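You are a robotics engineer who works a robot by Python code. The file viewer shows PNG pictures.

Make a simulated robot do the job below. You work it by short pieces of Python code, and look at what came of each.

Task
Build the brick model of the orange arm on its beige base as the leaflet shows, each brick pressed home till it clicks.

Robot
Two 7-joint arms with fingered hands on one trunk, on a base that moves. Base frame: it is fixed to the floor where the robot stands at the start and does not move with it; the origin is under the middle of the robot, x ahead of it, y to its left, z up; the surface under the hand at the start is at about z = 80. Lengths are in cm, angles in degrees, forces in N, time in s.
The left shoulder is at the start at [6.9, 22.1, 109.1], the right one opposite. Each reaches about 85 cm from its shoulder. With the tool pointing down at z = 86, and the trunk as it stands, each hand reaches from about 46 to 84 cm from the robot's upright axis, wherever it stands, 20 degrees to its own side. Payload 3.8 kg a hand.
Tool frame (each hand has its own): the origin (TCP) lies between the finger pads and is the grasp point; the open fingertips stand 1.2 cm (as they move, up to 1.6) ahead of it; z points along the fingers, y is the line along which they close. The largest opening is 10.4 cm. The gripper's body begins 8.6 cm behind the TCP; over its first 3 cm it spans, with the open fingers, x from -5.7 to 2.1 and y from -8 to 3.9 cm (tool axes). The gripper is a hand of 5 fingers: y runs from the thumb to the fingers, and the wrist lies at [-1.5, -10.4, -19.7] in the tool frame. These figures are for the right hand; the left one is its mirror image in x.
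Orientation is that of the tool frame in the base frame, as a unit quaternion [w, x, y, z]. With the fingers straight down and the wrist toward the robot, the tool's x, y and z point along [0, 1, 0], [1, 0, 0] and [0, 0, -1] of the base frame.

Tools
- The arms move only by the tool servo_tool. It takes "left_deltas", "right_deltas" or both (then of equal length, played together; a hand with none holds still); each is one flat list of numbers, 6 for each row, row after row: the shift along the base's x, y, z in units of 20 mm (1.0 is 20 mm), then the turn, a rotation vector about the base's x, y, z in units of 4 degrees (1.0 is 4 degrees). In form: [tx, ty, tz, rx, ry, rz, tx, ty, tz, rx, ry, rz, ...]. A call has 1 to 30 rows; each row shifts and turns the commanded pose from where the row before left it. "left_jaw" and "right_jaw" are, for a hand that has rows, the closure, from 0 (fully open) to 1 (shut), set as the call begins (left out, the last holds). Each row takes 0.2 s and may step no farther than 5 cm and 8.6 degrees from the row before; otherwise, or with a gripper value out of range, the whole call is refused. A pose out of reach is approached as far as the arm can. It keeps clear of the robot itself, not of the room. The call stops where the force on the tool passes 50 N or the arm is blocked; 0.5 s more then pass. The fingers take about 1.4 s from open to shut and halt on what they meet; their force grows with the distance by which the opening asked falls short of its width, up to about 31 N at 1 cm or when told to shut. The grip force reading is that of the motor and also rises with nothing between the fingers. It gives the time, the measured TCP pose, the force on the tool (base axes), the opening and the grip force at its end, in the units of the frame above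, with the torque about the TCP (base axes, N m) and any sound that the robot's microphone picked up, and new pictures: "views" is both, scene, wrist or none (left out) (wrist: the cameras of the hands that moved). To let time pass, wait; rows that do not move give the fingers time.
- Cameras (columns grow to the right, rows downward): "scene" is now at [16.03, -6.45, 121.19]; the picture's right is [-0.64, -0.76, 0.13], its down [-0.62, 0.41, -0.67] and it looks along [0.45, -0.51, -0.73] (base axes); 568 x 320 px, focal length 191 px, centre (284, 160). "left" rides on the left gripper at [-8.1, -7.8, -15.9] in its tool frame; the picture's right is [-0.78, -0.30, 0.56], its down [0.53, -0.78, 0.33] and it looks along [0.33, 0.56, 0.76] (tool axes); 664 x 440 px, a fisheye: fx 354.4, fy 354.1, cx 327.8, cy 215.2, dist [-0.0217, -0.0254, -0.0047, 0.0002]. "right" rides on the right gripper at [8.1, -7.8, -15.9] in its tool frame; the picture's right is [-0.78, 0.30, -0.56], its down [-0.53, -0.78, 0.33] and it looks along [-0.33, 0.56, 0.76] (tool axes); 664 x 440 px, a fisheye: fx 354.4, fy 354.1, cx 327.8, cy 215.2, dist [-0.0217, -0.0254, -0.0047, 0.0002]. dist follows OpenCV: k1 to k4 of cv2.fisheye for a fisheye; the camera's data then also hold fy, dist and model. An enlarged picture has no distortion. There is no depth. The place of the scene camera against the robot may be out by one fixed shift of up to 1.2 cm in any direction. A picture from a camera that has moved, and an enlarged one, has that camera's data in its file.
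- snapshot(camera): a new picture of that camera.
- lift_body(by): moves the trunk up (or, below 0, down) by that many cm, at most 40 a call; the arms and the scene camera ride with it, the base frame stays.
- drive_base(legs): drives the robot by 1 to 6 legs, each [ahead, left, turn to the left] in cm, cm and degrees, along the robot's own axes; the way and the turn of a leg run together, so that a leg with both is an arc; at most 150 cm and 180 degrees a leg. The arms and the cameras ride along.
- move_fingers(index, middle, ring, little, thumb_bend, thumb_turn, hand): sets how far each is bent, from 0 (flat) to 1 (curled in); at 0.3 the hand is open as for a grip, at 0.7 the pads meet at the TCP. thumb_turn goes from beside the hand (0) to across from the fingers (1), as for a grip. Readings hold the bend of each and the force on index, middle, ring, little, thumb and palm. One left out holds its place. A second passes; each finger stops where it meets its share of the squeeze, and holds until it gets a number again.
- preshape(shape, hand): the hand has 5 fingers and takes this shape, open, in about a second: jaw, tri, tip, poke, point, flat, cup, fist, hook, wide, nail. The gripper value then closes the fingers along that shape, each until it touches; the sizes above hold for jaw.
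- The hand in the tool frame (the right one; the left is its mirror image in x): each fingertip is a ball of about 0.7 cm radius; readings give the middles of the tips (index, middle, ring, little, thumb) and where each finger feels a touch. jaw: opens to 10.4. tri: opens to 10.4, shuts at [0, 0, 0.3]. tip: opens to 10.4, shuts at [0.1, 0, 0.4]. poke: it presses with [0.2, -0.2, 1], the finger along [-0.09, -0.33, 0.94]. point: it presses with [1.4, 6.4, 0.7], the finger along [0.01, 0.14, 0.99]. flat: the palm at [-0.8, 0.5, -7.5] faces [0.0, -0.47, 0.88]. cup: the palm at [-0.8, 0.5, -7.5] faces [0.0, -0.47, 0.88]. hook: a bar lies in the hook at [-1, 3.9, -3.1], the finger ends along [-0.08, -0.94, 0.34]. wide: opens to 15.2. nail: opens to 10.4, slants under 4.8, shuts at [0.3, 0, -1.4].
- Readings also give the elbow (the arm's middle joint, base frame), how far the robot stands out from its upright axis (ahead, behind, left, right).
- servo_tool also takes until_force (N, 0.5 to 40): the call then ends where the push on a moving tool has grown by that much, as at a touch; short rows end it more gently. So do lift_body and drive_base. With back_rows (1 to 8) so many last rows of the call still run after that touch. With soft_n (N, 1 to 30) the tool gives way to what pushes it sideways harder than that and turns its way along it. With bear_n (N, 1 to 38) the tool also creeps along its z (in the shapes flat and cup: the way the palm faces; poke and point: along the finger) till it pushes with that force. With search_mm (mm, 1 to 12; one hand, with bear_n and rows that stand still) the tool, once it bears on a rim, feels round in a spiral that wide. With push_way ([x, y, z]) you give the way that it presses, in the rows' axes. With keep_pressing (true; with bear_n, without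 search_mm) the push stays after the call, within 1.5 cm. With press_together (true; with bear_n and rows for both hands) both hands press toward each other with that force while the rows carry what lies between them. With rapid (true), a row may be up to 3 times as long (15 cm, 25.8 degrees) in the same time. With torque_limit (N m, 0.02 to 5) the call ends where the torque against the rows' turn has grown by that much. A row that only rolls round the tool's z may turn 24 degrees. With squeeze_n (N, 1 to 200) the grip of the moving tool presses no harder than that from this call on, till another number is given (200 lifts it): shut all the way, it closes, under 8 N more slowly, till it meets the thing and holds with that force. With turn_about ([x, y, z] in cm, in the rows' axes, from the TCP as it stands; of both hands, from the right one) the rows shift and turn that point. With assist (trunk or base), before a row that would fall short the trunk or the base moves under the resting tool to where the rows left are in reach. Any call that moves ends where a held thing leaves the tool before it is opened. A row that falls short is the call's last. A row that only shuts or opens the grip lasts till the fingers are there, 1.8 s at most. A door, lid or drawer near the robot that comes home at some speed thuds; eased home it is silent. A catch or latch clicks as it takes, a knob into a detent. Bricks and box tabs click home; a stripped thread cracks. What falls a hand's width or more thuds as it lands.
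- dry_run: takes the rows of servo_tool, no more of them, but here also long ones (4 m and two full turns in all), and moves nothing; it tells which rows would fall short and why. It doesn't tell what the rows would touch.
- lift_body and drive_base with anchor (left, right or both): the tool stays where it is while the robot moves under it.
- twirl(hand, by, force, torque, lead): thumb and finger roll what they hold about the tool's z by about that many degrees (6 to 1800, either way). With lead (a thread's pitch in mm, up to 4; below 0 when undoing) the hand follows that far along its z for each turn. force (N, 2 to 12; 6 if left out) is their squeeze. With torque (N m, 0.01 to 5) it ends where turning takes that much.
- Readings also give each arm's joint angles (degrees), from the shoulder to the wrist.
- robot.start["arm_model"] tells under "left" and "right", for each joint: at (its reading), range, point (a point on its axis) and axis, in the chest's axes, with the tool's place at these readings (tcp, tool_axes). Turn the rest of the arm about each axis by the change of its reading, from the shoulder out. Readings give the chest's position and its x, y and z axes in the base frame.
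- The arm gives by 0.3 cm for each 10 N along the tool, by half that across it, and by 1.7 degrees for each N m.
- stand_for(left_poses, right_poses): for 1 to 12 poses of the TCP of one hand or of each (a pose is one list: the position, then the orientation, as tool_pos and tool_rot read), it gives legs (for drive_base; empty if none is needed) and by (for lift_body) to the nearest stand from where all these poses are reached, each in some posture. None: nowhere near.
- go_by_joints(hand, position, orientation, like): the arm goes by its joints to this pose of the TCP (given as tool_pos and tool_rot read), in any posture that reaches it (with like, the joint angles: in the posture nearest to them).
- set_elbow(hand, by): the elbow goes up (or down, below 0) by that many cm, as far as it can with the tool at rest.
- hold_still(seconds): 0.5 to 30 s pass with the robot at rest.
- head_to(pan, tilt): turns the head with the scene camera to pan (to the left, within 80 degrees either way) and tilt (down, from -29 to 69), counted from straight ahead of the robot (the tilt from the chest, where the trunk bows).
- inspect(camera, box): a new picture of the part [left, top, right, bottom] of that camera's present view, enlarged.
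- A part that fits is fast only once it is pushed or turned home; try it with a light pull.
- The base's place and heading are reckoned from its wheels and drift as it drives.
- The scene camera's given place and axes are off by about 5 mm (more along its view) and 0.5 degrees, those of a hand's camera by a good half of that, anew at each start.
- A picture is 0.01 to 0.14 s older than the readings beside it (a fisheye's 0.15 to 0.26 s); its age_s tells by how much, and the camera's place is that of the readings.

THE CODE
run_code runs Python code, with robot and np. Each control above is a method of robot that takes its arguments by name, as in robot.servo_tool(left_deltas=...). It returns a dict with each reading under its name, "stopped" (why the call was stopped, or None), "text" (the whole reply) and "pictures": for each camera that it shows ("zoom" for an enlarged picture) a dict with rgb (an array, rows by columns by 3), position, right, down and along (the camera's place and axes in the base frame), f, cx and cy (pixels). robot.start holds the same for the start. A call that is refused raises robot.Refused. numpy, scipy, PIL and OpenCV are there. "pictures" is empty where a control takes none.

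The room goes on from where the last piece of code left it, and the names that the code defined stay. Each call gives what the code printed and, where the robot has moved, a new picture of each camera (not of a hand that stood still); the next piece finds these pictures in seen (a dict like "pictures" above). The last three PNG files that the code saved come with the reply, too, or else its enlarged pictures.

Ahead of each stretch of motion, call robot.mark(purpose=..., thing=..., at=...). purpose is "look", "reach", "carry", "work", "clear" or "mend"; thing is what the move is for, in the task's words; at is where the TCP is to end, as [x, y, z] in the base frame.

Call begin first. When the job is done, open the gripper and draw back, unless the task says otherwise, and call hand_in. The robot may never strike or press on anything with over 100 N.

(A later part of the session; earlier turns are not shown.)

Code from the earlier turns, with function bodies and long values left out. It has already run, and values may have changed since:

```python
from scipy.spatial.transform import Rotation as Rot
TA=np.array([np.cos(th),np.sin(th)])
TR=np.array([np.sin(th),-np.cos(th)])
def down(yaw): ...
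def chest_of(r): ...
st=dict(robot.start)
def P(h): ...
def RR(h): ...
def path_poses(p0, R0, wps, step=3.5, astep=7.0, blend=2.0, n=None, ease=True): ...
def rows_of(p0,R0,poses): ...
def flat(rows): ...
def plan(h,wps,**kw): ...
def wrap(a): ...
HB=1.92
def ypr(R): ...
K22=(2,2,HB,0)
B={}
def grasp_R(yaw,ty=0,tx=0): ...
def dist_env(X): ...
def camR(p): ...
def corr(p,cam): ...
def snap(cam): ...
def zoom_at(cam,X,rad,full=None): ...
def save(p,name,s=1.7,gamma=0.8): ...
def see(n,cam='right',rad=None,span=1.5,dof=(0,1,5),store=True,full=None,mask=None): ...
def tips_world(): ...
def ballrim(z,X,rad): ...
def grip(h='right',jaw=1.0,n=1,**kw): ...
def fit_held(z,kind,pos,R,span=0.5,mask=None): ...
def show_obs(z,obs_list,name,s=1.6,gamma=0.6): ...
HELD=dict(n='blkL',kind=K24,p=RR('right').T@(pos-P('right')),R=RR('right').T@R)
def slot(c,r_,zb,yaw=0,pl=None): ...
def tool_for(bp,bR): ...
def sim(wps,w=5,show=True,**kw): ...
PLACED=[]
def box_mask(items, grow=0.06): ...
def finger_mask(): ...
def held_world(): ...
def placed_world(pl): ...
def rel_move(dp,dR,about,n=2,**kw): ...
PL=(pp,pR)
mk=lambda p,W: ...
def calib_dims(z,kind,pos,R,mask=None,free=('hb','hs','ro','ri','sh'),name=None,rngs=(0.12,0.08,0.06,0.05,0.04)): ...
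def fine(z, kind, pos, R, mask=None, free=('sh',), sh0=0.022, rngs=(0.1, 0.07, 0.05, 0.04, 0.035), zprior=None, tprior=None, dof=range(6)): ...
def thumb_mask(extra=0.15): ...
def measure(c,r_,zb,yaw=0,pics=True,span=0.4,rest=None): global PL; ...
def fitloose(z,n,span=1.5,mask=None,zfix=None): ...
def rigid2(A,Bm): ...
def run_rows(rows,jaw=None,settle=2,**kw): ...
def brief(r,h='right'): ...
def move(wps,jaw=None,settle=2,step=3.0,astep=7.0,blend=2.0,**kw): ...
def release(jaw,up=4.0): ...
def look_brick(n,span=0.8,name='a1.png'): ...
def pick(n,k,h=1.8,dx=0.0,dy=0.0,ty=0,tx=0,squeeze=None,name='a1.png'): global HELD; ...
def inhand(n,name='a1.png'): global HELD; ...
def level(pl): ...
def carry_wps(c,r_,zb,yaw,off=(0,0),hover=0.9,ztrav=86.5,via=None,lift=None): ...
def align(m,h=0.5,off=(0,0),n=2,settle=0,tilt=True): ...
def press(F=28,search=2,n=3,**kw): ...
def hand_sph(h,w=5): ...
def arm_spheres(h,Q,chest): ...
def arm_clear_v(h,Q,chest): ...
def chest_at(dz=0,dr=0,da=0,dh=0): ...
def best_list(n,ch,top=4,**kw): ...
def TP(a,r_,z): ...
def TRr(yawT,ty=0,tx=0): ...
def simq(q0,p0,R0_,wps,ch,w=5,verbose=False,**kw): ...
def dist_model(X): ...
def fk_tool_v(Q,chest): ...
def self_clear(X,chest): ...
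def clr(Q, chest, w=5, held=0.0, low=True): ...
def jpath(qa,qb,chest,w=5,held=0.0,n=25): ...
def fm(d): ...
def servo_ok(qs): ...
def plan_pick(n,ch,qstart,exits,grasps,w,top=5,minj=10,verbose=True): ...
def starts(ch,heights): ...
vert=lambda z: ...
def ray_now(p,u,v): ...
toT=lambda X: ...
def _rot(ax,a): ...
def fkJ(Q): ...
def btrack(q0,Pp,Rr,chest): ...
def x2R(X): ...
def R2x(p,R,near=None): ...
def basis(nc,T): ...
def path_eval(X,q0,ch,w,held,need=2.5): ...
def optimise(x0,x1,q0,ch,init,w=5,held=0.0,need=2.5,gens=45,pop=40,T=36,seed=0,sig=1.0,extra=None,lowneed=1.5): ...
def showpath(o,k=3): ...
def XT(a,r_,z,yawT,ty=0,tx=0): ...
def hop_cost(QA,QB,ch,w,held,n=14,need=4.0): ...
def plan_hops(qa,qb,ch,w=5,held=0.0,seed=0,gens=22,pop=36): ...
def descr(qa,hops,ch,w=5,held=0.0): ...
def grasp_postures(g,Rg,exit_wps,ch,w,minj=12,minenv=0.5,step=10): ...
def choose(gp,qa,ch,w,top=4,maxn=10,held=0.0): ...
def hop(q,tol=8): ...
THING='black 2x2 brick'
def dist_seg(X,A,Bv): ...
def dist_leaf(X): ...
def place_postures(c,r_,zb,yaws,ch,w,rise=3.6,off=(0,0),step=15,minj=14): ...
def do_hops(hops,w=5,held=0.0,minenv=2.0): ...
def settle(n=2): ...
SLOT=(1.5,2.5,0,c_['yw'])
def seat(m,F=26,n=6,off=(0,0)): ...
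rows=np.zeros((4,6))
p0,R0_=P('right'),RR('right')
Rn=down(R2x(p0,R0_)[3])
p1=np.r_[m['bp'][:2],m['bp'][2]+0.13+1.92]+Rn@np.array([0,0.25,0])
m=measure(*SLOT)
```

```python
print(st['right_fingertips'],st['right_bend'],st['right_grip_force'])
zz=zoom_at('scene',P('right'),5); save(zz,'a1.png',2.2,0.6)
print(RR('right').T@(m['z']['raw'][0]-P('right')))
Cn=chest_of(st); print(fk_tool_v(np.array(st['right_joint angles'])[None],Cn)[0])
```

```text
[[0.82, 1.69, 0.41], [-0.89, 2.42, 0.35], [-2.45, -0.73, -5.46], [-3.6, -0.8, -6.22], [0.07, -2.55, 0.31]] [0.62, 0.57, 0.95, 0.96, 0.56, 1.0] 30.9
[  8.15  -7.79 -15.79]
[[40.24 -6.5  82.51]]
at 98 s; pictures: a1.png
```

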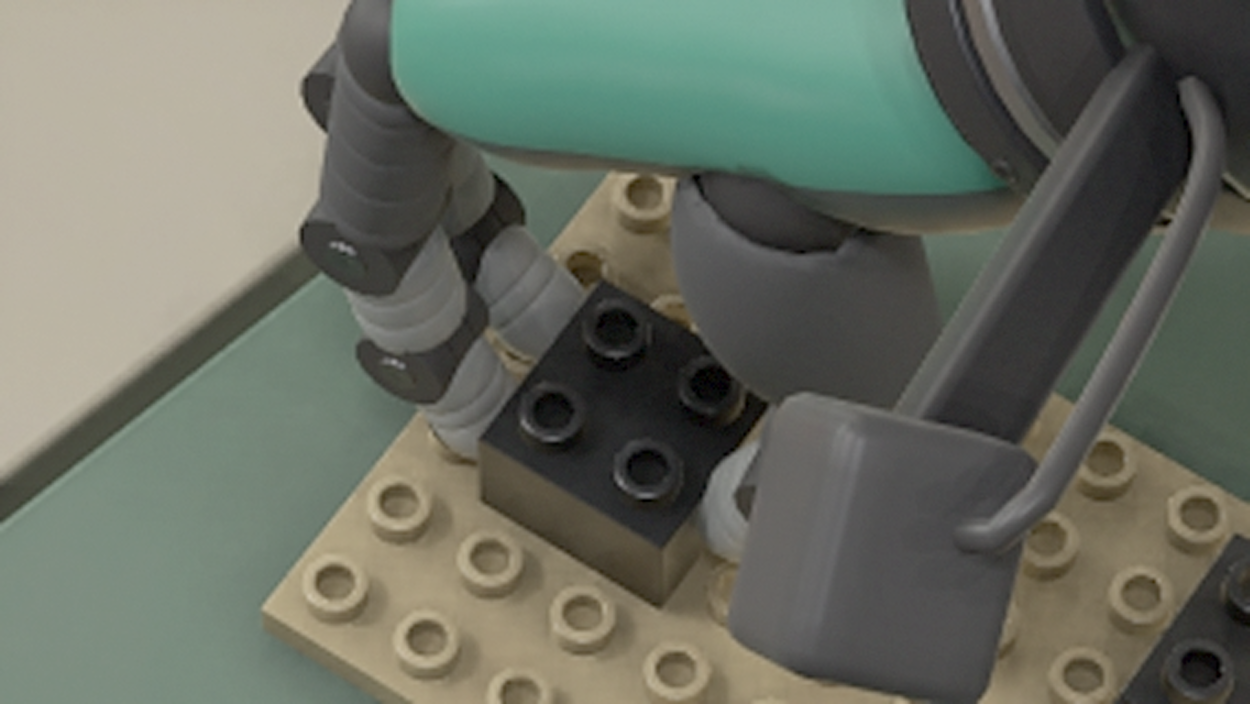

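```python
rows=np.zeros((3,6)); rows[1:3,2]=0.45/2/2; rows[1:3,:2]=(RR('right')@np.array([0,-0.1,0]))[:2]/4
r=run_rows(rows,jaw=0.6,settle=0)
def close(maxextra=3,**kw):
    r=run_rows(np.zeros((1,6)),jaw=1.0,settle=0,**kw)
    for i in range(maxextra):
        f=r['right_finger forces']
        if f[4]>0.75*min(31,kw.get('squeeze_n',31)) and min(f[:2])>0.25*min(31,kw.get('squeeze_n',31)): break
        r=run_rows(np.zeros((2,6)),settle=0)
    return r
r=close(); print(st['right_fingertips'])
r=press(F=25,search=0,n=6,push_way=[0,0,-1])
HELD['p']=RR('right').T@(m['pos']-P('right')); HELD['R']=RR('right').T@m['R']
m=measure(*SLOT)
```

```text
pos [40.17, -6.88, 82.54] ypr [79.45  0.25  0.21] F [0.0, 1.4, -0.3] T [-0.02, -0.03, -0.01] w 4.2 ff [0.1, 0.0, 0.0, 0.0, 0.1, 0.0] q [-12.0, 30.1, -11.0, 112.1, 32.5, -55.2, -10.9] t 99.8
   stopped: None {}
pos [40.17, -6.9, 82.5] ypr [79.45  0.48  0.19] F [-0.1, -0.1, 0.0] T [0.04, -0.02, -0.02] w 2.54 ff [13.3, 11.7, 0.0, 0.1, 25.0, 0.1] q [-11.9, 30.1, -11.0, 112.1, 32.5, -55.2, -10.9] t 101.0
   stopped: None {'right_mean force': [-0.04, 0.16, 0.16], 'right_touch': [[0.73, 1.5, 0.4], [-0.91, 1.52, 0.32], None, None, [0.03, -1.65, 0.26]]}
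[[0.79, 1.91, 0.41], [-0.89, 1.97, 0.3], [-2.43, -0.67, -5.74], [-3.62, -0.77, -6.37], [0.04, -2.08, 0.31]]
pos [40.19, -6.78, 82.38] ypr [79.45  0.    0.  ] F [-0.7, -4.1, 26.1] T [-0.1, 0.1, -0.03] w 2.17 ff [17.6, 13.5, 0.1, 0.1, 35.2, 0.0] q [-11.6, 29.9, -11.3, 111.2, 32.4, -54.5, -11.1] t 102.4
   stopped: None {'right_mean force': [-0.02, -2.48, 17.68], 'right_touch': [[0.91, 1.31, 0.45], [-0.94, 1.39, 0.38], None, None, [-0.1, -1.77, 0.25]], 'heard': 'click'}
held {'n': 195, 'N': 199, 'mad': 0.005, 'sh': 0.045} in hand [-0.34 -0.44  1.66] shift [-0.13  0.12 -0.08] [2.16 0.22 2.75] | plate [ 39.54 -13.57  80.01] [-98.58   0.1    0.19] {'n': 1388, 'N': 1492, 'mad': 0.006, 'sh': 0.022} 0.32
ERROR plate axes [ 0.04 -0.04  0.06] ypr [ 0.25 -0.2  -0.38]
at 102 s; pictures: scene, right, a1.png
```

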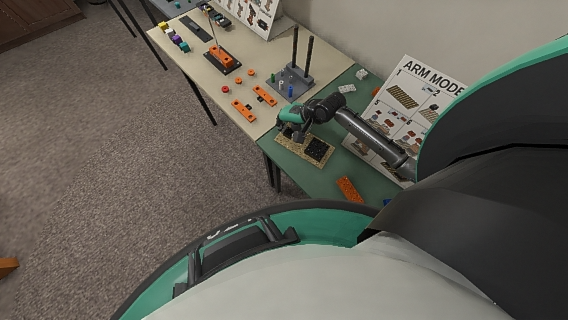

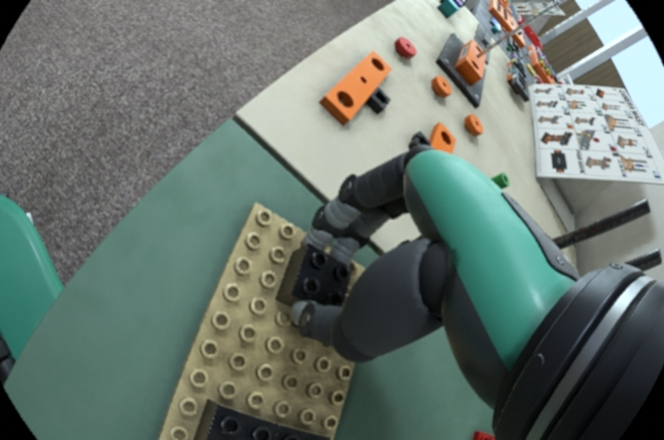

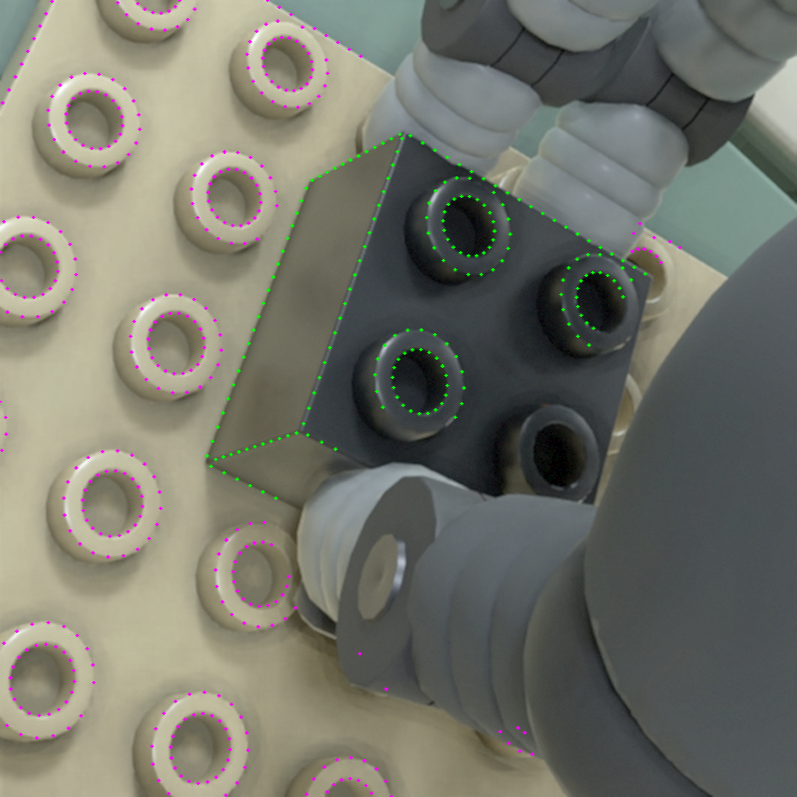

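```python
PLACED.append((K22,1.5,2.5,0,0))
def release(jaw,up=4.0):
    F=st['right_ft_force'][2]; un=max(0,F)*0.034
    robot.mark(purpose='clear',thing=THING,at=[float(x) for x in P('right')+[0,0,up]])
    rows=np.zeros((5,6)); rows[0,2]=un/2; rows[2:5,2]=np.array([0.2,0.4,0.4])*up/2
    return run_rows(rows,jaw=jaw,settle=0)
r=release(0.55)
def pick_postures(n,grasps,exits,ch,w,h=1.7,shift=(0,0),minj=12,step=15,minenv=0.5):
    b=B[n]; gp=[]
    for k,ty,tx in grasps:
        y=b['yaw']+90*k; Rg=grasp_R(y,ty,tx); g=b['pos']+[0,0,h]+down(y)@np.array([shift[0],shift[1],0])
        for ie,ex in enumerate(exits):
            wps=ex(g,y,ty,tx)
            for r in grasp_postures(g,Rg,wps,ch,w,minj=minj,step=step,minenv=minenv):
                r.update(tag='k%d yawT %d ty%d tx%d exit%d'%(k,wrap(y+20),ty,tx,ie),k=k,ty=ty,tx=tx,g=g,Rg=Rg,wps=wps,extra=0.04*abs(ty)+0.1*abs(tx)); gp.append(r)
    print(len(gp),'postures'); return gp
Cn=chest_of(st); qa=np.array(st['right_joint angles'])
back=lambda z,da:(lambda g,y,ty,tx:[(np.r_[g[:2]+da*TA,z],grasp_R(y,ty,tx))])
gp=pick_postures('white',[(0,0,0),(0,0,-5),(1,-10,0),(1,0,0)],[back(86.5,-1.5)],Cn,4.6)
gp=choose(gp,qa,Cn,4.6,maxn=10,top=4)
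```

```text
pos [40.1, -6.85, 85.99] ypr [79.45  0.59  0.18] F [-0.5, 0.4, -0.3] T [0.01, 0.02, -0.01] w 4.71 ff [0.1, 0.0, 0.1, 0.1, 0.0, 0.1] q [-11.6, 31.7, -9.5, 117.5, 33.2, -60.4, -8.2] t 103.9
   stopped: None {}
47 postures
s -2.4 c 2.6 env 2.0 mj 34 k0 yawT -7 ty0 tx-5 exit0 [ 38.  16.  29.  40. -43. -54.  63.]
   -> [  4.  12.  15. 107.   7. -74.  12.] [31.1  2.8 92.4] [48.  3. -2.] env 4.5 envmid 4.5 low 2.2 self 7.7 dev 2.2 sink 0.0 dq 26.1 L 21.8 tilt 3.8
   -> [ 33.  11.  30.  58. -40. -64.  55.] [51.4  6.4 86.5] [-8.  0. -5.] env 3.5 envmid 3.8 low 2.7 self 7.7 dev 0.8 sink 0.0 dq 49.3 L 21.6 tilt 5.0
s -2.4 c 2.6 env 1.7 mj 34 k0 yawT -7 ty0 tx0 exit0 [ 41.  19.  27.  36. -36. -56.  60.]
   -> [ 12.  13.  13. 100.  -0. -88.  12.] [32.4  4.7 91.6] [44. -5. 10.] env 5.0 envmid 5.0 low 2.2 self 9.5 dev 2.2 sink 0.0 dq 33.4 L 22.6 tilt 11.2
   -> [ 35.  14.  29.  55. -34. -67.  52.] [51.4  6.4 86.5] [-8.  0. -0.] env 3.2 envmid 3.6 low 2.9 self 9.5 dev 0.9 sink 0.0 dq 44.7 L 19.9 tilt 11.2
s -2.4 c 2.6 env 1.7 mj 31 k0 yawT -7 ty0 tx0 exit0 [ 44.  15.  41.  36. -48. -53.  56.]
   -> [ 11.   5.  17. 102.   1. -89.  16.] [27.9  3.3 90.8] [39.  6. 13.] env 5.3 envmid 5.3 low 2.2 self 6.0 dev 1.9 sink 0.0 dq 32.1 L 18.3 tilt 14.4
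   -> [ 40.   8.  42.  55. -45. -63.  46.] [51.4  6.4 86.5] [-8.  0. -0.] env 3.2 envmid 3.5 low 2.9 self 6.0 dev 0.7 sink 0.0 dq 46.7 L 24.3 tilt 14.4
s -2.3 c 2.7 env 2.0 mj 28 k0 yawT -7 ty0 tx-5 exit0 [ 41.  12.  42.  40. -55. -51.  59.]
   -> [ 17.   4.  16.  97.  -8. -96.  22.] [28.3  3.6 90.4] [29.  0. 19.] env 4.7 envmid 4.7 low 2.2 self 6.7 dev 1.8 sink 0.0 dq 41.5 L 18.7 tilt 18.8
   -> [ 38.   5.  43.  58. -51. -59.  49.] [51.4  6.4 86.5] [-8.  0. -5.] env 3.5 envmid 4.0 low 2.7 self 6.7 dev 0.7 sink 0.0 dq 43.1 L 23.7 tilt 18.8
at 104 s; pictures: scene, right
```

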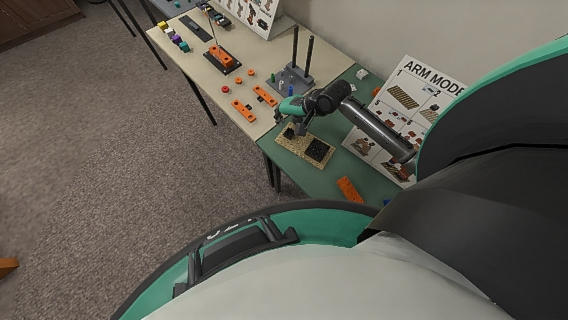

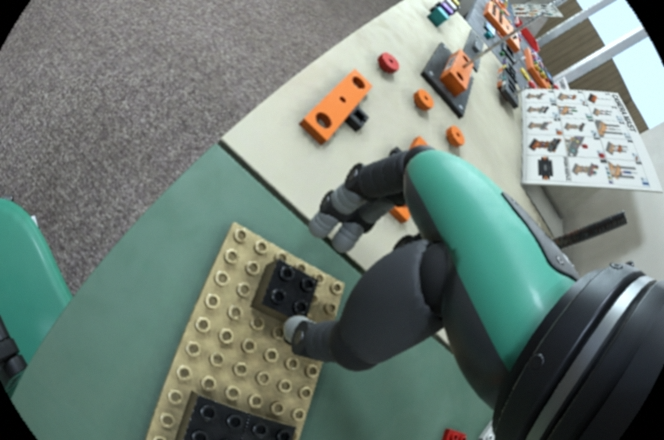

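```python
def spline_rows(Cp,step=3.6,astep=7.5,nmax=28):
    X=basis(len(Cp),400)@Cp; R=x2R(X); d=np.diff(X,axis=0)
    ang=np.degrees(np.linalg.norm(Rot.from_matrix(R[1:]@R[:-1].transpose(0,2,1)).as_rotvec(),axis=1))
    s=np.r_[0,np.cumsum(np.maximum(np.linalg.norm(d[:,:3],axis=1)/step,ang/astep))]
    N=int(np.ceil(s[-1]+2.0)); v=np.minimum(1,np.minimum(np.arange(N)+0.6,N-np.arange(N)-0.5)/2.0); u=np.cumsum(v)/v.sum()*s[-1]
    Xi=np.stack([np.interp(u,s,X[:,j]) for j in range(6)],1); Ri=x2R(Xi)
    return rows_of(X[0,:3],R[0],[(Xi[i,:3],Ri[i]) for i in range(N)])
def dryrows(rows):
    if len(rows)>30:
        k=int(np.ceil(len(rows)/30)); out=[]
        for i in range(0,len(rows),k):
            rr=Rot.identity()
            for q in rows[i:i+k]: rr=Rot.from_rotvec(np.radians(q[3:]*4))*rr
            out.append(np.r_[rows[i:i+k,:3].sum(0),np.degrees(rr.as_rotvec())/4])
        rows=np.array(out)
    t=robot.dry_run(right_deltas=flat(rows))['text'].split('right fingertips at')[0].strip(); print(len(rows),'rows:',t); return t.startswith('every row is in reach')
def here(near=None): return R2x(P('right'),RR('right'),near)
def lin_init(x0,x1,n=2,lift=3): return [x0+(x1-x0)*(i+1)/(n+1)+[0,0,lift,0,0,0] for i in range(n)]
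b=B['white']; x0=here(); x1=np.r_[b['pos']+[0,0,6]+np.r_[-1.2*TA,0],b['yaw'],0,0]
o=optimise(x0,x1,qa,Cn,lin_init(x0,x1),w=4.7,gens=30,T=24); showpath(o,4)
rows=spline_rows(o['Cp']); ok=dryrows(rows)
THING='white 2x2 brick'
if ok and o['env'].min()>2:
    robot.mark(purpose='reach',thing=THING,at=[float(x) for x in b['pos']+[0,0,1.8]])
    r=run_rows(rows); z=look_brick('white')
    look_brick('o24a',name=None); look_brick('wpl',name=None)
```

```text
cost 2.19 L 41 env 2.5 self 10.8 mj 35 q6 55 err 0.22 qend [ 33.  21.  18.  53. -24. -68.  58.]
    [11.2  6.1 86. ] [99.  0.  1.] [-12.  32.  -9. 117.  33. -60.  -8.] env 12.7 low 2.1
    [19.8  5.4 85.8] [80. -1. -3.] [-14.  28.  -0. 114.  24. -55.   1.] env 9.1 low 2.1
    [26.8  4.7 85.7] [65. -2. -5.] [-10.  24.   5. 107.  16. -55.  10.] env 6.2 low 1.9
    [33.   4.2 85.6] [50. -1. -5.] [ -3.  20.   9.  99.   8. -58.  18.] env 4.2 low 1.8
    [39.   4.3 85.6] [34.  0. -3.] [  6.  18.  13.  90.  -1. -61.  28.] env 3.8 low 1.9
    [45.8  5.1 85.7] [13.  0. -2.] [ 18.  18.  16.  75. -13. -66.  42.] env 2.9 low 2.1
    [51.7  6.4 85.9] [-8.  0.  0.] [ 33.  21.  18.  53. -24. -68.  58.] env 2.5 low 2.3
17 rows: every row is in reach
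pos [77.98, -21.2, 85.7] ypr [-27.99   0.06  -0.1 ] F [-0.3, -0.8, 0.2] T [0.02, -0.02, 0.01] w 4.71 ff [0.0, 0.0, 0.0, 0.1, 0.0, 0.0] q [33.4, 21.1, 17.6, 52.7, -23.3, -68.4, 58.1] t 107.9
   stopped: None {'right_mean force': [-0.39, -1.0, 0.07]}
white [ 78.95 -21.89  79.91] moved [-0.1  -0.28 -0.01] yaw -27.8 was -27.87 {'n': 312, 'N': 322, 'mad': 0.0065, 'sh': 0.022, 's': 0.67}
o24a [ 72.04 -31.8   80.04] moved [-0.13 -0.17  0.12] yaw 73.8 was 73.98 {'n': 175, 'N': 178, 'mad': 0.0043, 'sh': 0.027, 's': 0.51}
wpl [ 69.58 -18.94  79.94] moved [-0.11 -0.26  0.02] yaw -49.74 was -49.71 {'n': 477, 'N': 480, 'mad': 0.0047, 'sh': 0.022, 's': 0.76}
at 108 s; pictures: scene, right, a1.png
```

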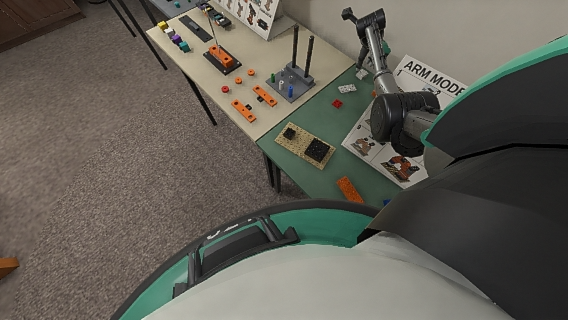

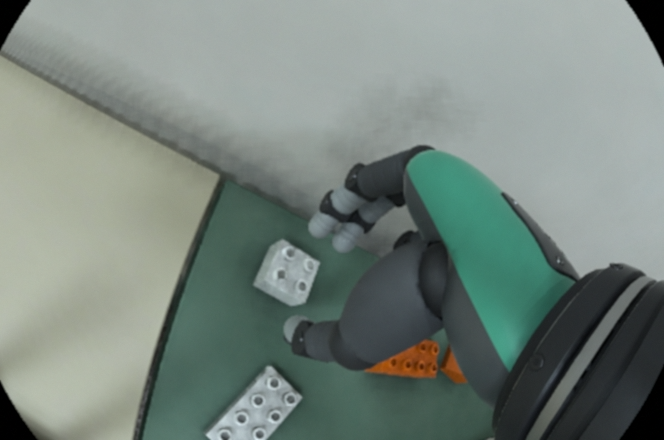

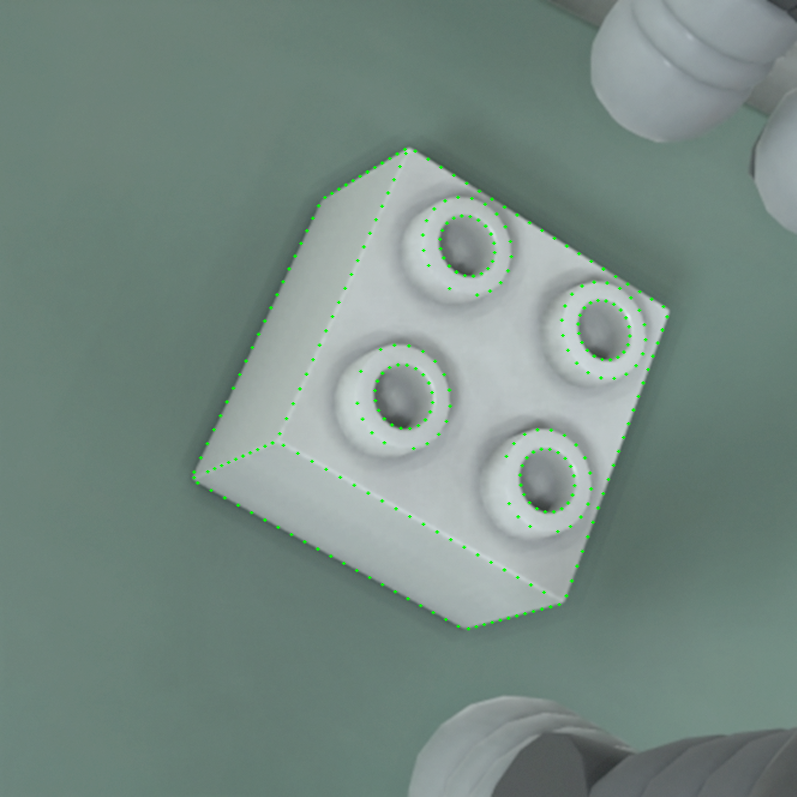

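```python
def pick(n,k,h=1.8,dx=0.0,dy=0.1,ty=0,tx=0,guard=None,name='a1.png',**kw):
    b=B[n]; Rg=grasp_R(b['yaw']+90*k,ty,tx); g=b['pos']+[0,0,h]+down(b['yaw']+90*k)@np.array([dx,dy,0])
    wps=[(g,Rg)]
    if np.linalg.norm((g-P('right'))[:2])>0.45: wps=[(np.r_[g[:2],max(b['pos'][2]+b['kind'][2]+1.9,min(P('right')[2]-1,g[2]+2.4))],Rg)]+wps
    qs,e,a,hc=sim(wps,w=st['right_gripper_width'])
    r=move(wps,settle=0,step=2.0,blend=0.8,**({} if guard is None else dict(until_force=guard)))
    if r['stopped']: return False
    close(**kw); inhand(n,name); return True
pick('white',0,h=1.75,guard=5)
```

```text
sim rows 2 err 0.00 jm 35 maxstep 8 arm clr 1.4 hand clr 1.5 self True qend [ 38.  23.  16.  37. -25. -58.  63.]
pos [78.97, -22.07, 81.8] ypr [-27.9    0.06  -0.1 ] F [-0.5, 1.1, -0.6] T [-0.01, 0.01, 0.0] w 4.71 ff [0.0, 0.1, 0.0, 0.1, 0.0, 0.1] q [38.0, 22.9, 16.2, 37.9, -25.0, -58.8, 62.1] t 110.2
   stopped: None {}
pos [79.0, -22.08, 81.79] ypr [-27.9    0.06  -0.1 ] F [-0.5, -0.5, 0.5] T [-0.02, 0.0, 0.0] w 2.7 ff [9.3, 7.0, 0.0, 0.1, 16.3, 0.0] q [38.1, 22.9, 16.2, 37.7, -25.1, -58.7, 62.2] t 111.6
   stopped: None {'right_mean force': [-0.05, -0.19, 0.08], 'right_touch': [[0.78, 1.42, 0.43], [-0.86, 1.54, 0.3], None, None, [-0.03, -1.67, 0.26]]}
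pos [78.99, -22.08, 81.78] ypr [-27.9    0.06  -0.1 ] F [-0.4, 0.0, -0.8] T [-0.01, 0.03, 0.02] w 2.22 ff [15.3, 14.3, 0.0, 0.1, 29.6, 0.0] q [38.1, 22.9, 16.2, 37.7, -25.1, -58.7, 62.2] t 112.3
   stopped: None {'right_mean force': [-0.25, 0.09, 0.19], 'right_touch': [[0.88, 1.46, 0.43], [-0.77, 1.48, 0.3], None, None, [-0.03, -1.69, 0.32]]}
in hand [ 0.12 -0.14  1.78] world [ 78.92 -21.91  80.  ] [-24.57   0.69  -1.19] {'n': 240, 'N': 254, 'mad': 0.005, 'sh': 0.025} tips [[0.83, 1.94, 0.33], [-0.83, 2.05, 0.26], [-2.5, -0.67, -6.26], [-3.6, -0.78, -6.77], [0.04, -2.09, 0.27]]
at 112 s; pictures: scene, right, a1.png
```

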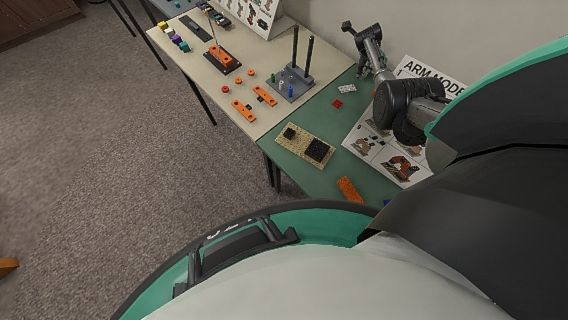

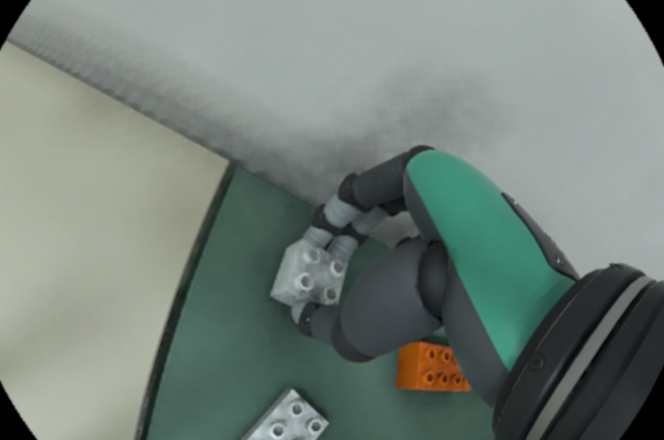

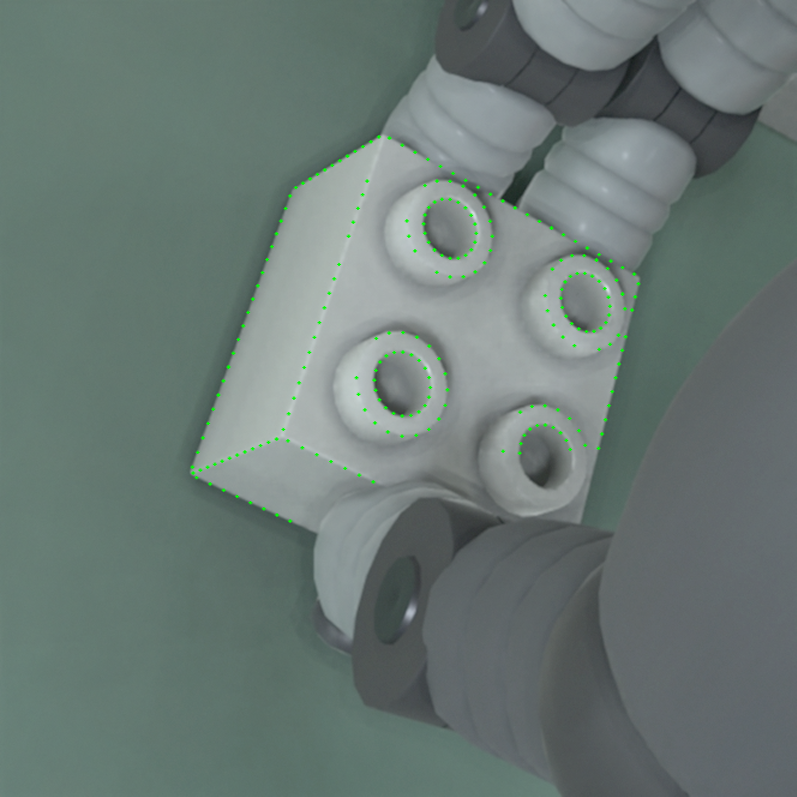

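```python
def held_sph():
    k=HELD['kind']; g=np.array([(x,y,0.3) for x in np.linspace(-k[0]*0.8+0.3,k[0]*0.8-0.3,k[0]) for y in(-1.3,1.3)])
    return np.c_[HELD['p']+g@HELD['R'].T,np.full(len(g),0.35)]
def clr(Q,chest,w=5,held=0.0,low=True):
    Q=np.atleast_2d(Q); p,R=fk_tool_v(Q,chest); s=hand_sph('right',w)
    if held: s=np.vstack([s,held_sph()])
    X=p[:,None]+np.einsum('nij,kj->nki',R,s[:,:3]); Xf=X.reshape(-1,3); n=len(Q)
    env=np.minimum((dist_env(Xf).reshape(n,-1)-s[:,3]).min(1),arm_clear_v('right',Q,chest))
    lowc=(np.minimum(Xf[:,2]-82.4,dist_model(Xf)).reshape(n,-1)-s[:,3]).min(1)
    Xa,ra=arm_spheres('right',Q,chest); idx=list(range(18))+[22,23]
    sc=np.minimum((self_clear(Xf,chest).reshape(n,-1)-s[:,3]).min(1),(self_clear(Xa[:,idx].reshape(-1,3),chest).reshape(n,-1)-ra[idx]).min(1))
    return env,lowc,sc
def plan_carry(SL_,hover=1.8,off=(0,0),mid=None,near=None,w=3.2,gens=35,T=30,need=2.5,seed=0):
    bp,bR=slot(*SL_,pl=level(PL)); tp,tR=tool_for(bp+level(PL)[1]@np.array([off[0],off[1],0]),bR)
    x0=here(); x1=R2x(tp+[0,0,hover],tR,x0[3] if near is None else near)
    a=x0+[0,0,5,0,0,0]; c=x1+[0,0,3.5,0,0,0]
    init=[a]+(mid if mid is not None else [a+(c-a)*f+[0,0,1,0,0,0] for f in(0.3,0.7)])+[c]
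    o=optimise(x0,x1,np.array(st['right_joint angles']),chest_of(st),init,w=w,held=1,gens=gens,T=T,sig=0.5,need=need,seed=seed); o['tp']=tp; return o
SLOT=(1.5,2.5,HB,90); o=plan_carry(SLOT); showpath(o,4)
rows=spline_rows(o['Cp']); ok=dryrows(rows)
if ok and o['env'].min()>1.2:
    robot.mark(purpose='carry',thing=THING,at=[float(x) for x in o['tp']])
    r=run_rows(rows); m=measure(*SLOT)
```

```text
cost 8.67 L 56 env 1.3 self -0.4 mj 18 q6 59 err 0.45 qend [ -7.   1. -18. 112. -39. -94.  74.]
    [53.   6.9 81.8] [-8. -0.  0.] [ 38.  23.  16.  38. -25. -59.  63.] env 1.3 low -2.5
    [50.9  5.  91. ] [-41.   0.   2.] [ 55.  21.  15.  30. -36. -84.  89.] env 4.6 low 6.7
    [47.8  7.4 91.1] [-52.   5.   1.] [ 42.  16.  19.  52. -37. -95.  97.] env 8.1 low 6.8
    [44.   7.4 90.3] [-48.   8.  -1.] [ 32.  11.  17.  67. -38. -97.  96.] env 7.7 low 5.9
    [39.   4.  91.2] [-35.   8.  -3.] [ 27.   7.  11.  77. -39. -96.  89.] env 6.3 low 6.8
    [31.4  0.6 92. ] [-19.   7.  -6.] [ 20.   3.   1.  88. -40. -96.  82.] env 5.2 low 7.5
    [21.4  0.1 90.9] [-4.  5. -8.] [ 10.   0. -11.  99. -43. -96.  78.] env 9.6 low 6.4
    [13.1  4.5 87.4] [ 7.  2. -4.] [ -3.   0. -18. 109. -41. -95.  75.] env 13.4 low 2.5
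    [11.9  6.5 86.1] [ 8.  1. -1.] [ -7.   1. -18. 112. -39. -94.  74.] env 13.4 low 1.3
20 rows: every row is in reach
pos [40.68, -7.39, 86.32] ypr [-11.61  -0.59   1.44] F [0.7, 0.5, -0.7] T [0.0, 0.02, -0.01] w 2.21 ff [16.2, 13.0, 0.1, 0.0, 29.1, 0.1] q [-2.7, 11.4, -24.2, 112.4, -29.4, -99.5, 81.9] t 117.2
   stopped: None {'right_mean force': [-0.06, -0.36, 0.09], 'right_touch': [[0.94, 1.55, 0.39], [-0.91, 1.52, 0.24], None, None, [0.12, -1.71, 0.27]]}
held {'n': 231, 'N': 246, 'mad': 0.0051, 'sh': 0.031} in hand [ 0.11 -0.25  1.77] shift [-0.01 -0.1  -0.01] [-3.   -0.18 -0.13] | plate [ 39.18 -13.68  79.98] [-98.25  -0.16   0.02] {'n': 1219, 'N': 1376, 'mad': 0.0065, 'sh': 0.015} 0.34
ERROR plate axes [-0.2   0.36  2.02] ypr [-3.02  0.34  0.18]
at 117 s; pictures: scene, right, a1.png
```

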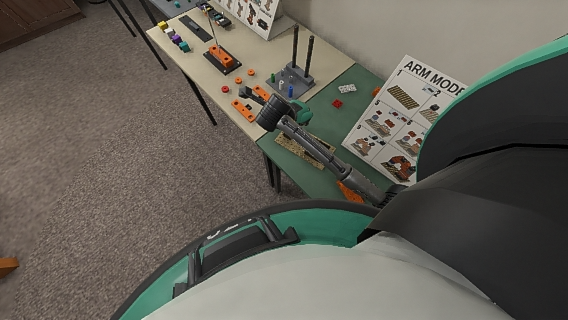

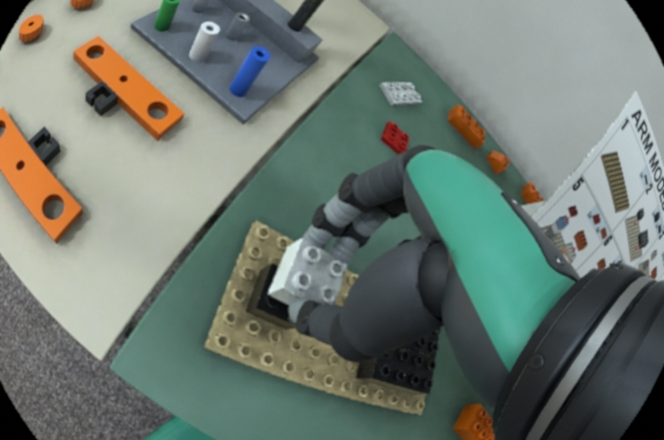

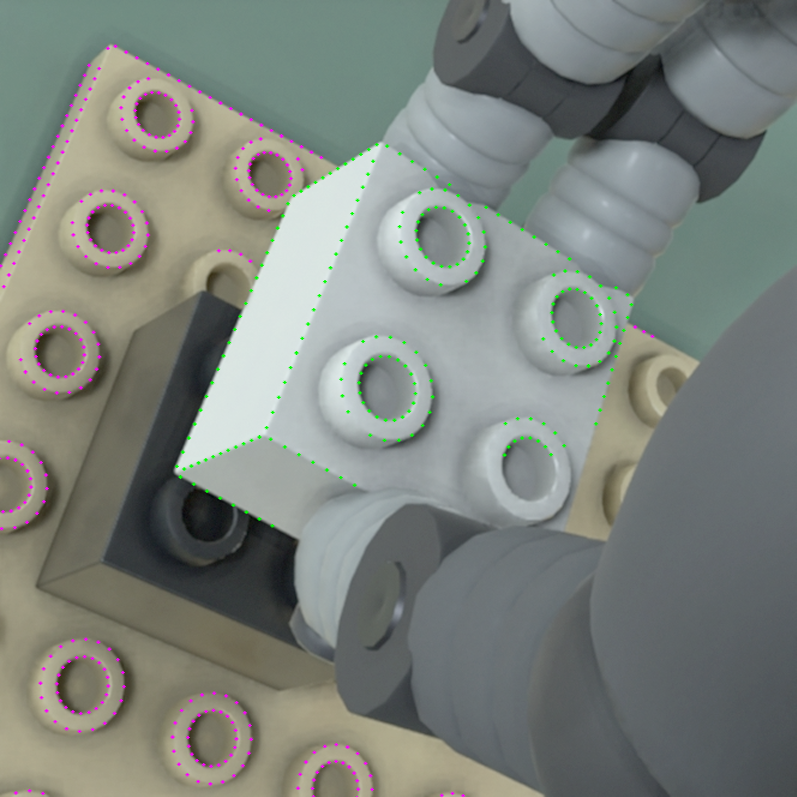

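```python
def err_of(m):
    e=PL[1].T@(m['pos']-m['bp']); a=ypr(m['bR'].T@m['R']); return e,a
def finish(m,SL_,F=26,off=(0,0),h=0.62,n=6):
    e,a=err_of(m); r=align(m,h,n=max(2,int(np.ceil(e[2]/0.9))),settle=2,off=off); m=measure(*SL_,pics=False); e,a=err_of(m)
    if np.hypot(e[0]-off[0],e[1]-off[1])>0.22 or abs(a[0])>2.5 or not 0.3<e[2]<0.95: print('CHECK'); return m,False
    r=seat(m,F,n=n); m=measure(*SL_); return m,('heard' in r and 'click' in r['heard'])
m,ok=finish(m,SLOT); print('CLICK' if ok else 'no click')
```

```text
pos [40.19, -7.52, 84.79] ypr [-8.68 -0.34  0.92] F [0.5, -0.4, 0.3] T [-0.01, -0.01, 0.01] w 2.21 ff [15.5, 14.1, 0.1, 0.0, 29.5, 0.0] q [-4.2, 12.4, -24.7, 111.7, -28.5, -96.4, 81.4] t 118.3
   stopped: None {'right_mean force': [-0.01, 0.46, -0.06], 'right_touch': [[0.86, 1.44, 0.38], [-0.95, 1.52, 0.3], None, None, [-0.01, -1.68, 0.35]]}
held {'n': 235, 'N': 249, 'mad': 0.0053, 'sh': 0.032} in hand [ 0.12 -0.22  1.75] shift [ 0.01  0.02 -0.03] [0.97 0.09 0.34] | plate [ 39.14 -13.6   79.95] [-97.9   -0.16   0.06] {'n': 1270, 'N': 1327, 'mad': 0.0066, 'sh': 0.02} 0.31
ERROR plate axes [ 0.09 -0.    0.55] ypr [ 0.53  0.16 -0.2 ]
pos [40.25, -7.43, 84.7] ypr [-9.09 -0.76  0.71] F [-0.1, -0.1, 0.6] T [-0.01, -0.01, -0.03] w 2.21 ff [15.8, 14.1, 0.0, 0.0, 29.6, 0.0] q [-3.6, 11.9, -25.0, 110.7, -29.1, -96.8, 81.7] t 118.9
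   stopped: None {'right_touch': [[0.85, 1.48, 0.38], [-0.92, 1.48, 0.3], None, None, [0.0, -1.68, 0.32]]}
pos [40.23, -7.21, 84.19] ypr [-9.34 -0.88  1.21] F [-1.9, -3.8, 26.5] T [-0.01, 0.11, -0.04] w 2.28 ff [17.7, 15.8, 0.0, 0.0, 34.4, 0.0] q [-3.7, 11.6, -24.9, 109.5, -29.4, -95.4, 82.5] t 120.3
   stopped: None {'right_mean force': [-0.91, -2.51, 16.71], 'right_touch': [[0.96, 1.45, 0.47], [-0.91, 1.48, 0.31], None, None, [0.04, -1.72, 0.26]], 'heard': 'click'}
held {'n': 222, 'N': 240, 'mad': 0.0048, 'sh': 0.033} in hand [-0.04 -0.21  1.65] shift [-0.16  0.01 -0.09] [ 0.51  0.24 -0.14] | plate [ 39.15 -13.54  79.97] [-98.03  -0.11   0.11] {'n': 1231, 'N': 1279, 'mad': 0.0067, 'sh': 0.022} 0.33
ERROR plate axes [-0.02  0.    0.01] ypr [0.51 0.25 0.05]
CLICK
at 120 s; pictures: scene, right, a1.png
```

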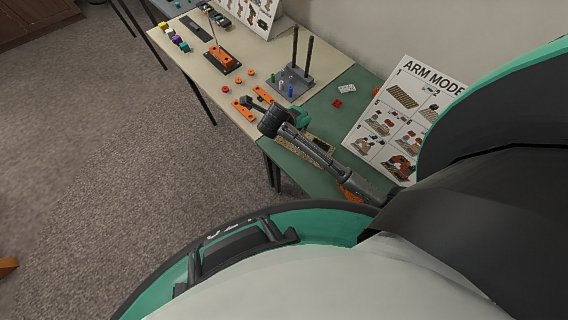

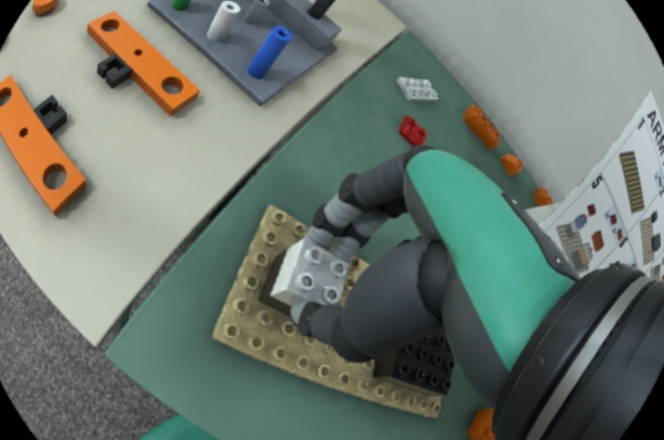

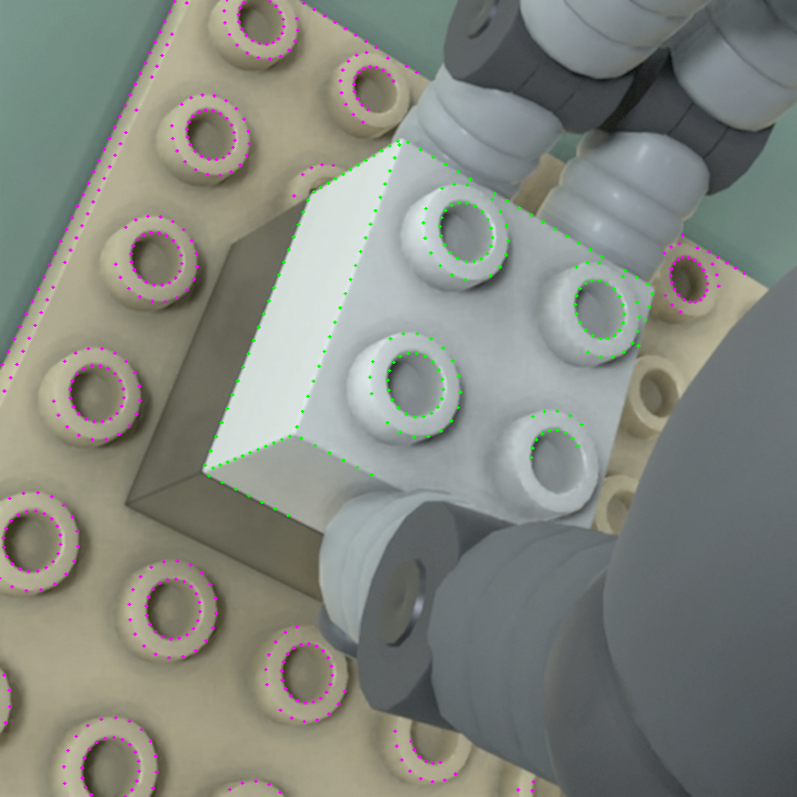

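```python
PLACED.append((K22,1.5,2.5,HB,0))
r=release(0.55)
Cn=chest_of(st); qa=np.array(st['right_joint angles']); print(wrap(B['o24a']['yaw']+20))
def ex_side(dr,z,da=0,z0=86.5): return lambda g,y,ty,tx:[(np.r_[g[:2],z0],grasp_R(y,ty,tx)),(np.r_[g[:2]+dr*TR+da*TA,z],grasp_R(y,ty,tx))]
gp1=pick_postures('o24a',[(0,0,0),(0,-8,0)],[ex_side(-12,90),ex_side(-6,99),vert(110)],Cn,8.2)
gp1=choose(gp1,qa,Cn,8.2,maxn=10,top=3)
gp2=pick_postures('o24a',[(3,-12,0),(3,-18,0),(3,0,0)],[vert(86.5),ex_side(-8,88)],Cn,4.7)
gp2=choose(gp2,qa,Cn,4.7,maxn=8,top=3)
```

```text
pos [40.19, -7.47, 87.92] ypr [-9.25 -0.67  0.79] F [-0.1, -0.6, -0.3] T [-0.02, -0.01, -0.02] w 4.71 ff [0.0, 0.0, 0.0, 0.1, 0.0, 0.1] q [-2.9, 11.3, -24.3, 115.4, -29.5, -101.2, 78.4] t 121.8
   stopped: None {}
93.80258933816162
17 postures
s -2.8 c 4.2 env 3.0 mj 32 k0 yawT 93 ty0 tx0 exit0 [  58.   70. -110.   44.   -2.   41.   79.]
   -> [ 66.  85. -77. 111.  43. -36.  70.] [ 32.8  -2.7 107. ] [ 58.  14. -16.] env 4.6 envmid 4.6 low 3.2 self 4.9 dev 11.9 sink 0.0 dq 73.5 L 39.4 tilt 21.4
   -> [  77.   63. -115.   43.  -22.   42.  103.] [49.8  6.4 90. ] [94. -0. -0.] env 3.5 envmid 4.1 low 6.4 self 28.2 dev 7.6 sink 0.0 dq 77.8 L 31.2 tilt 29.8
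s -2.7 c 4.2 env 2.9 mj 41 k0 yawT 93 ty0 tx0 exit0 [ 40.  71. -80.  44. -21.  42.  87.]
   -> [ 58.  90. -76. 113.  20. -26.  87.] [ 33.9  -0.8 105.7] [ 63.  12. -24.] env 4.1 envmid 4.1 low 3.2 self 4.9 dev 12.3 sink 0.0 dq 78.6 L 39.3 tilt 27.1
   -> [ 60.  64. -83.  43. -45.  46. 111.] [49.8  6.4 90. ] [94. -0.  0.] env 3.2 envmid 4.0 low 6.4 self 27.9 dev 7.3 sink 0.0 dq 71.8 L 29.3 tilt 32.9
s -2.2 c 3.8 env 2.4 mj 42 k0 yawT 93 ty0 tx0 exit1 [ 40.  71. -80.  44. -21.  42.  87.]
   -> [ 33.  98. -59. 118.   3.  -8.  68.] [ 30.2   3.5 103.3] [ 94. -15. -24.] env 6.0 envmid 6.0 low 2.8 self 4.9 dev 10.2 sink 0.0 dq 93.3 L 32.2 tilt 30.2
   -> [ 61.  84. -77.  66. -53.  49. 121.] [49.8 12.4 99. ] [94. -0.  0.] env 2.7 envmid 3.7 low 15.4 self 28.2 dev 4.4 sink 0.0 dq 57.2 L 24.3 tilt 29.7
5 postures
s 1.0 c 2.7 env 0.6 mj 15 k3 yawT 3 ty-18 tx0 exit1 [ 42.  -6.  73.  69. -67. -47.  13.]
   -> [ 25.  -3.  26.  88. -35. -96.  37.] [34.5  7.2 89.9] [-1. -9. 14.] env 5.8 envmid 6.3 low 2.3 self 4.6 dev 3.1 sink 0.0 dq 50.6 L 24.3 tilt 16.6
   -> [ 50.  -5.  66.  63. -75. -56.  20.] [49.8 10.4 88. ] [  4. -18.  -0.] env 4.6 envmid 4.7 low 4.1 self 6.9 dev 1.9 sink 0.0 dq 40.3 L 16.8 tilt 18.0
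s 1.3 c 2.9 env 0.6 mj 15 k3 yawT 3 ty-18 tx0 exit0 [ 42.  -6.  73.  69. -67. -47.  13.]
   -> [  28.   -5.   21.   85.  -48. -103.   41.] [32.7  7.3 92.4] [ -6. -18.   8.] env 6.3 envmid 6.9 low 2.3 self 4.4 dev 2.5 sink 0.0 dq 44.9 L 22.6 tilt 19.9
   -> [ 44.  -8.  72.  78. -65. -52.   6.] [49.8 18.4 86.5] [  4. -18.  -0.] env 0.6 envmid 1.0 low 2.6 self 7.0 dev 3.4 sink 0.0 dq 51.0 L 22.7 tilt 19.9
s 1.4 c 3.6 env 0.7 mj 18 k3 yawT 3 ty-18 tx0 exit1 [  76.   -0.  125.   69. -123.  -16.   18.]
   -> [  42.  -13.   34.   64.  -74. -109.  102.] [31.2  6.2 91.6] [-64.  -1.  -8.] env 4.7 envmid 5.1 low 2.3 self 4.2 dev 3.0 sink 0.0 dq 58.2 L 26.6 tilt 12.4
   -> [  79.   -5.  114.   63. -128.  -30.   27.] [49.8 10.4 88. ] [  4. -18.  -0.] env 4.0 envmid 4.0 low 4.1 self 8.9 dev 5.2 sink 0.0 dq 80.6 L 26.1 tilt 18.0
at 122 s; pictures: scene, right
```

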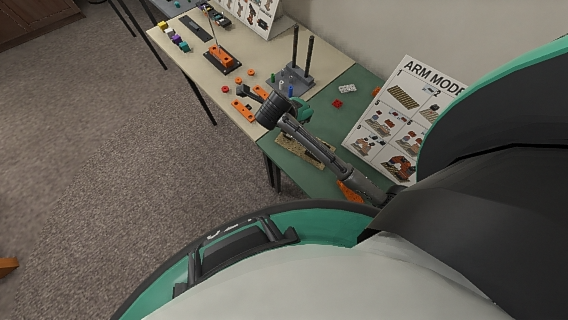

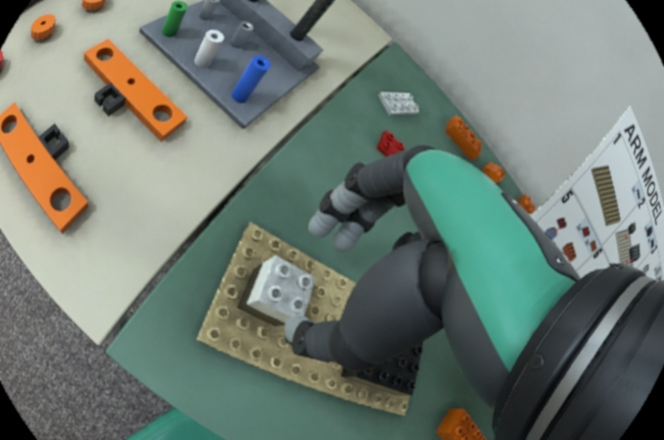

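```python
THING='orange 2x4 brick'; c_=gp1[1]
robot.mark(purpose='reach',thing=THING,at=[float(x) for x in c_['g']])
if do_hops(c_['hops'],5):
    wps=[(np.r_[c_['g'][:2],85.6],c_['Rg'])]
    qs,e,a,hc=sim(wps,w=8,step=2.5)
    if min(a.min(),hc.min())>2 and dryrows(plan('right',wps,step=2.5)):
        r=move(wps,jaw=0.24,step=2.5); z=look_brick('o24a')
```

```text
pos [63.79, -8.16, 105.75] ypr [ 36.74 -23.63  13.67] F [-0.6, -0.5, -0.6] T [-0.01, 0.04, -0.01] w 4.71 ff [0.1, 0.0, 0.0, 0.0, 0.1, 0.0] q [48.3, 89.8, -66.0, 113.2, 21.0, -26.2, 85.6] t 124.7
   stopped: None {}
   off from planned posture 10.3
at 125 s; pictures: scene, right
```

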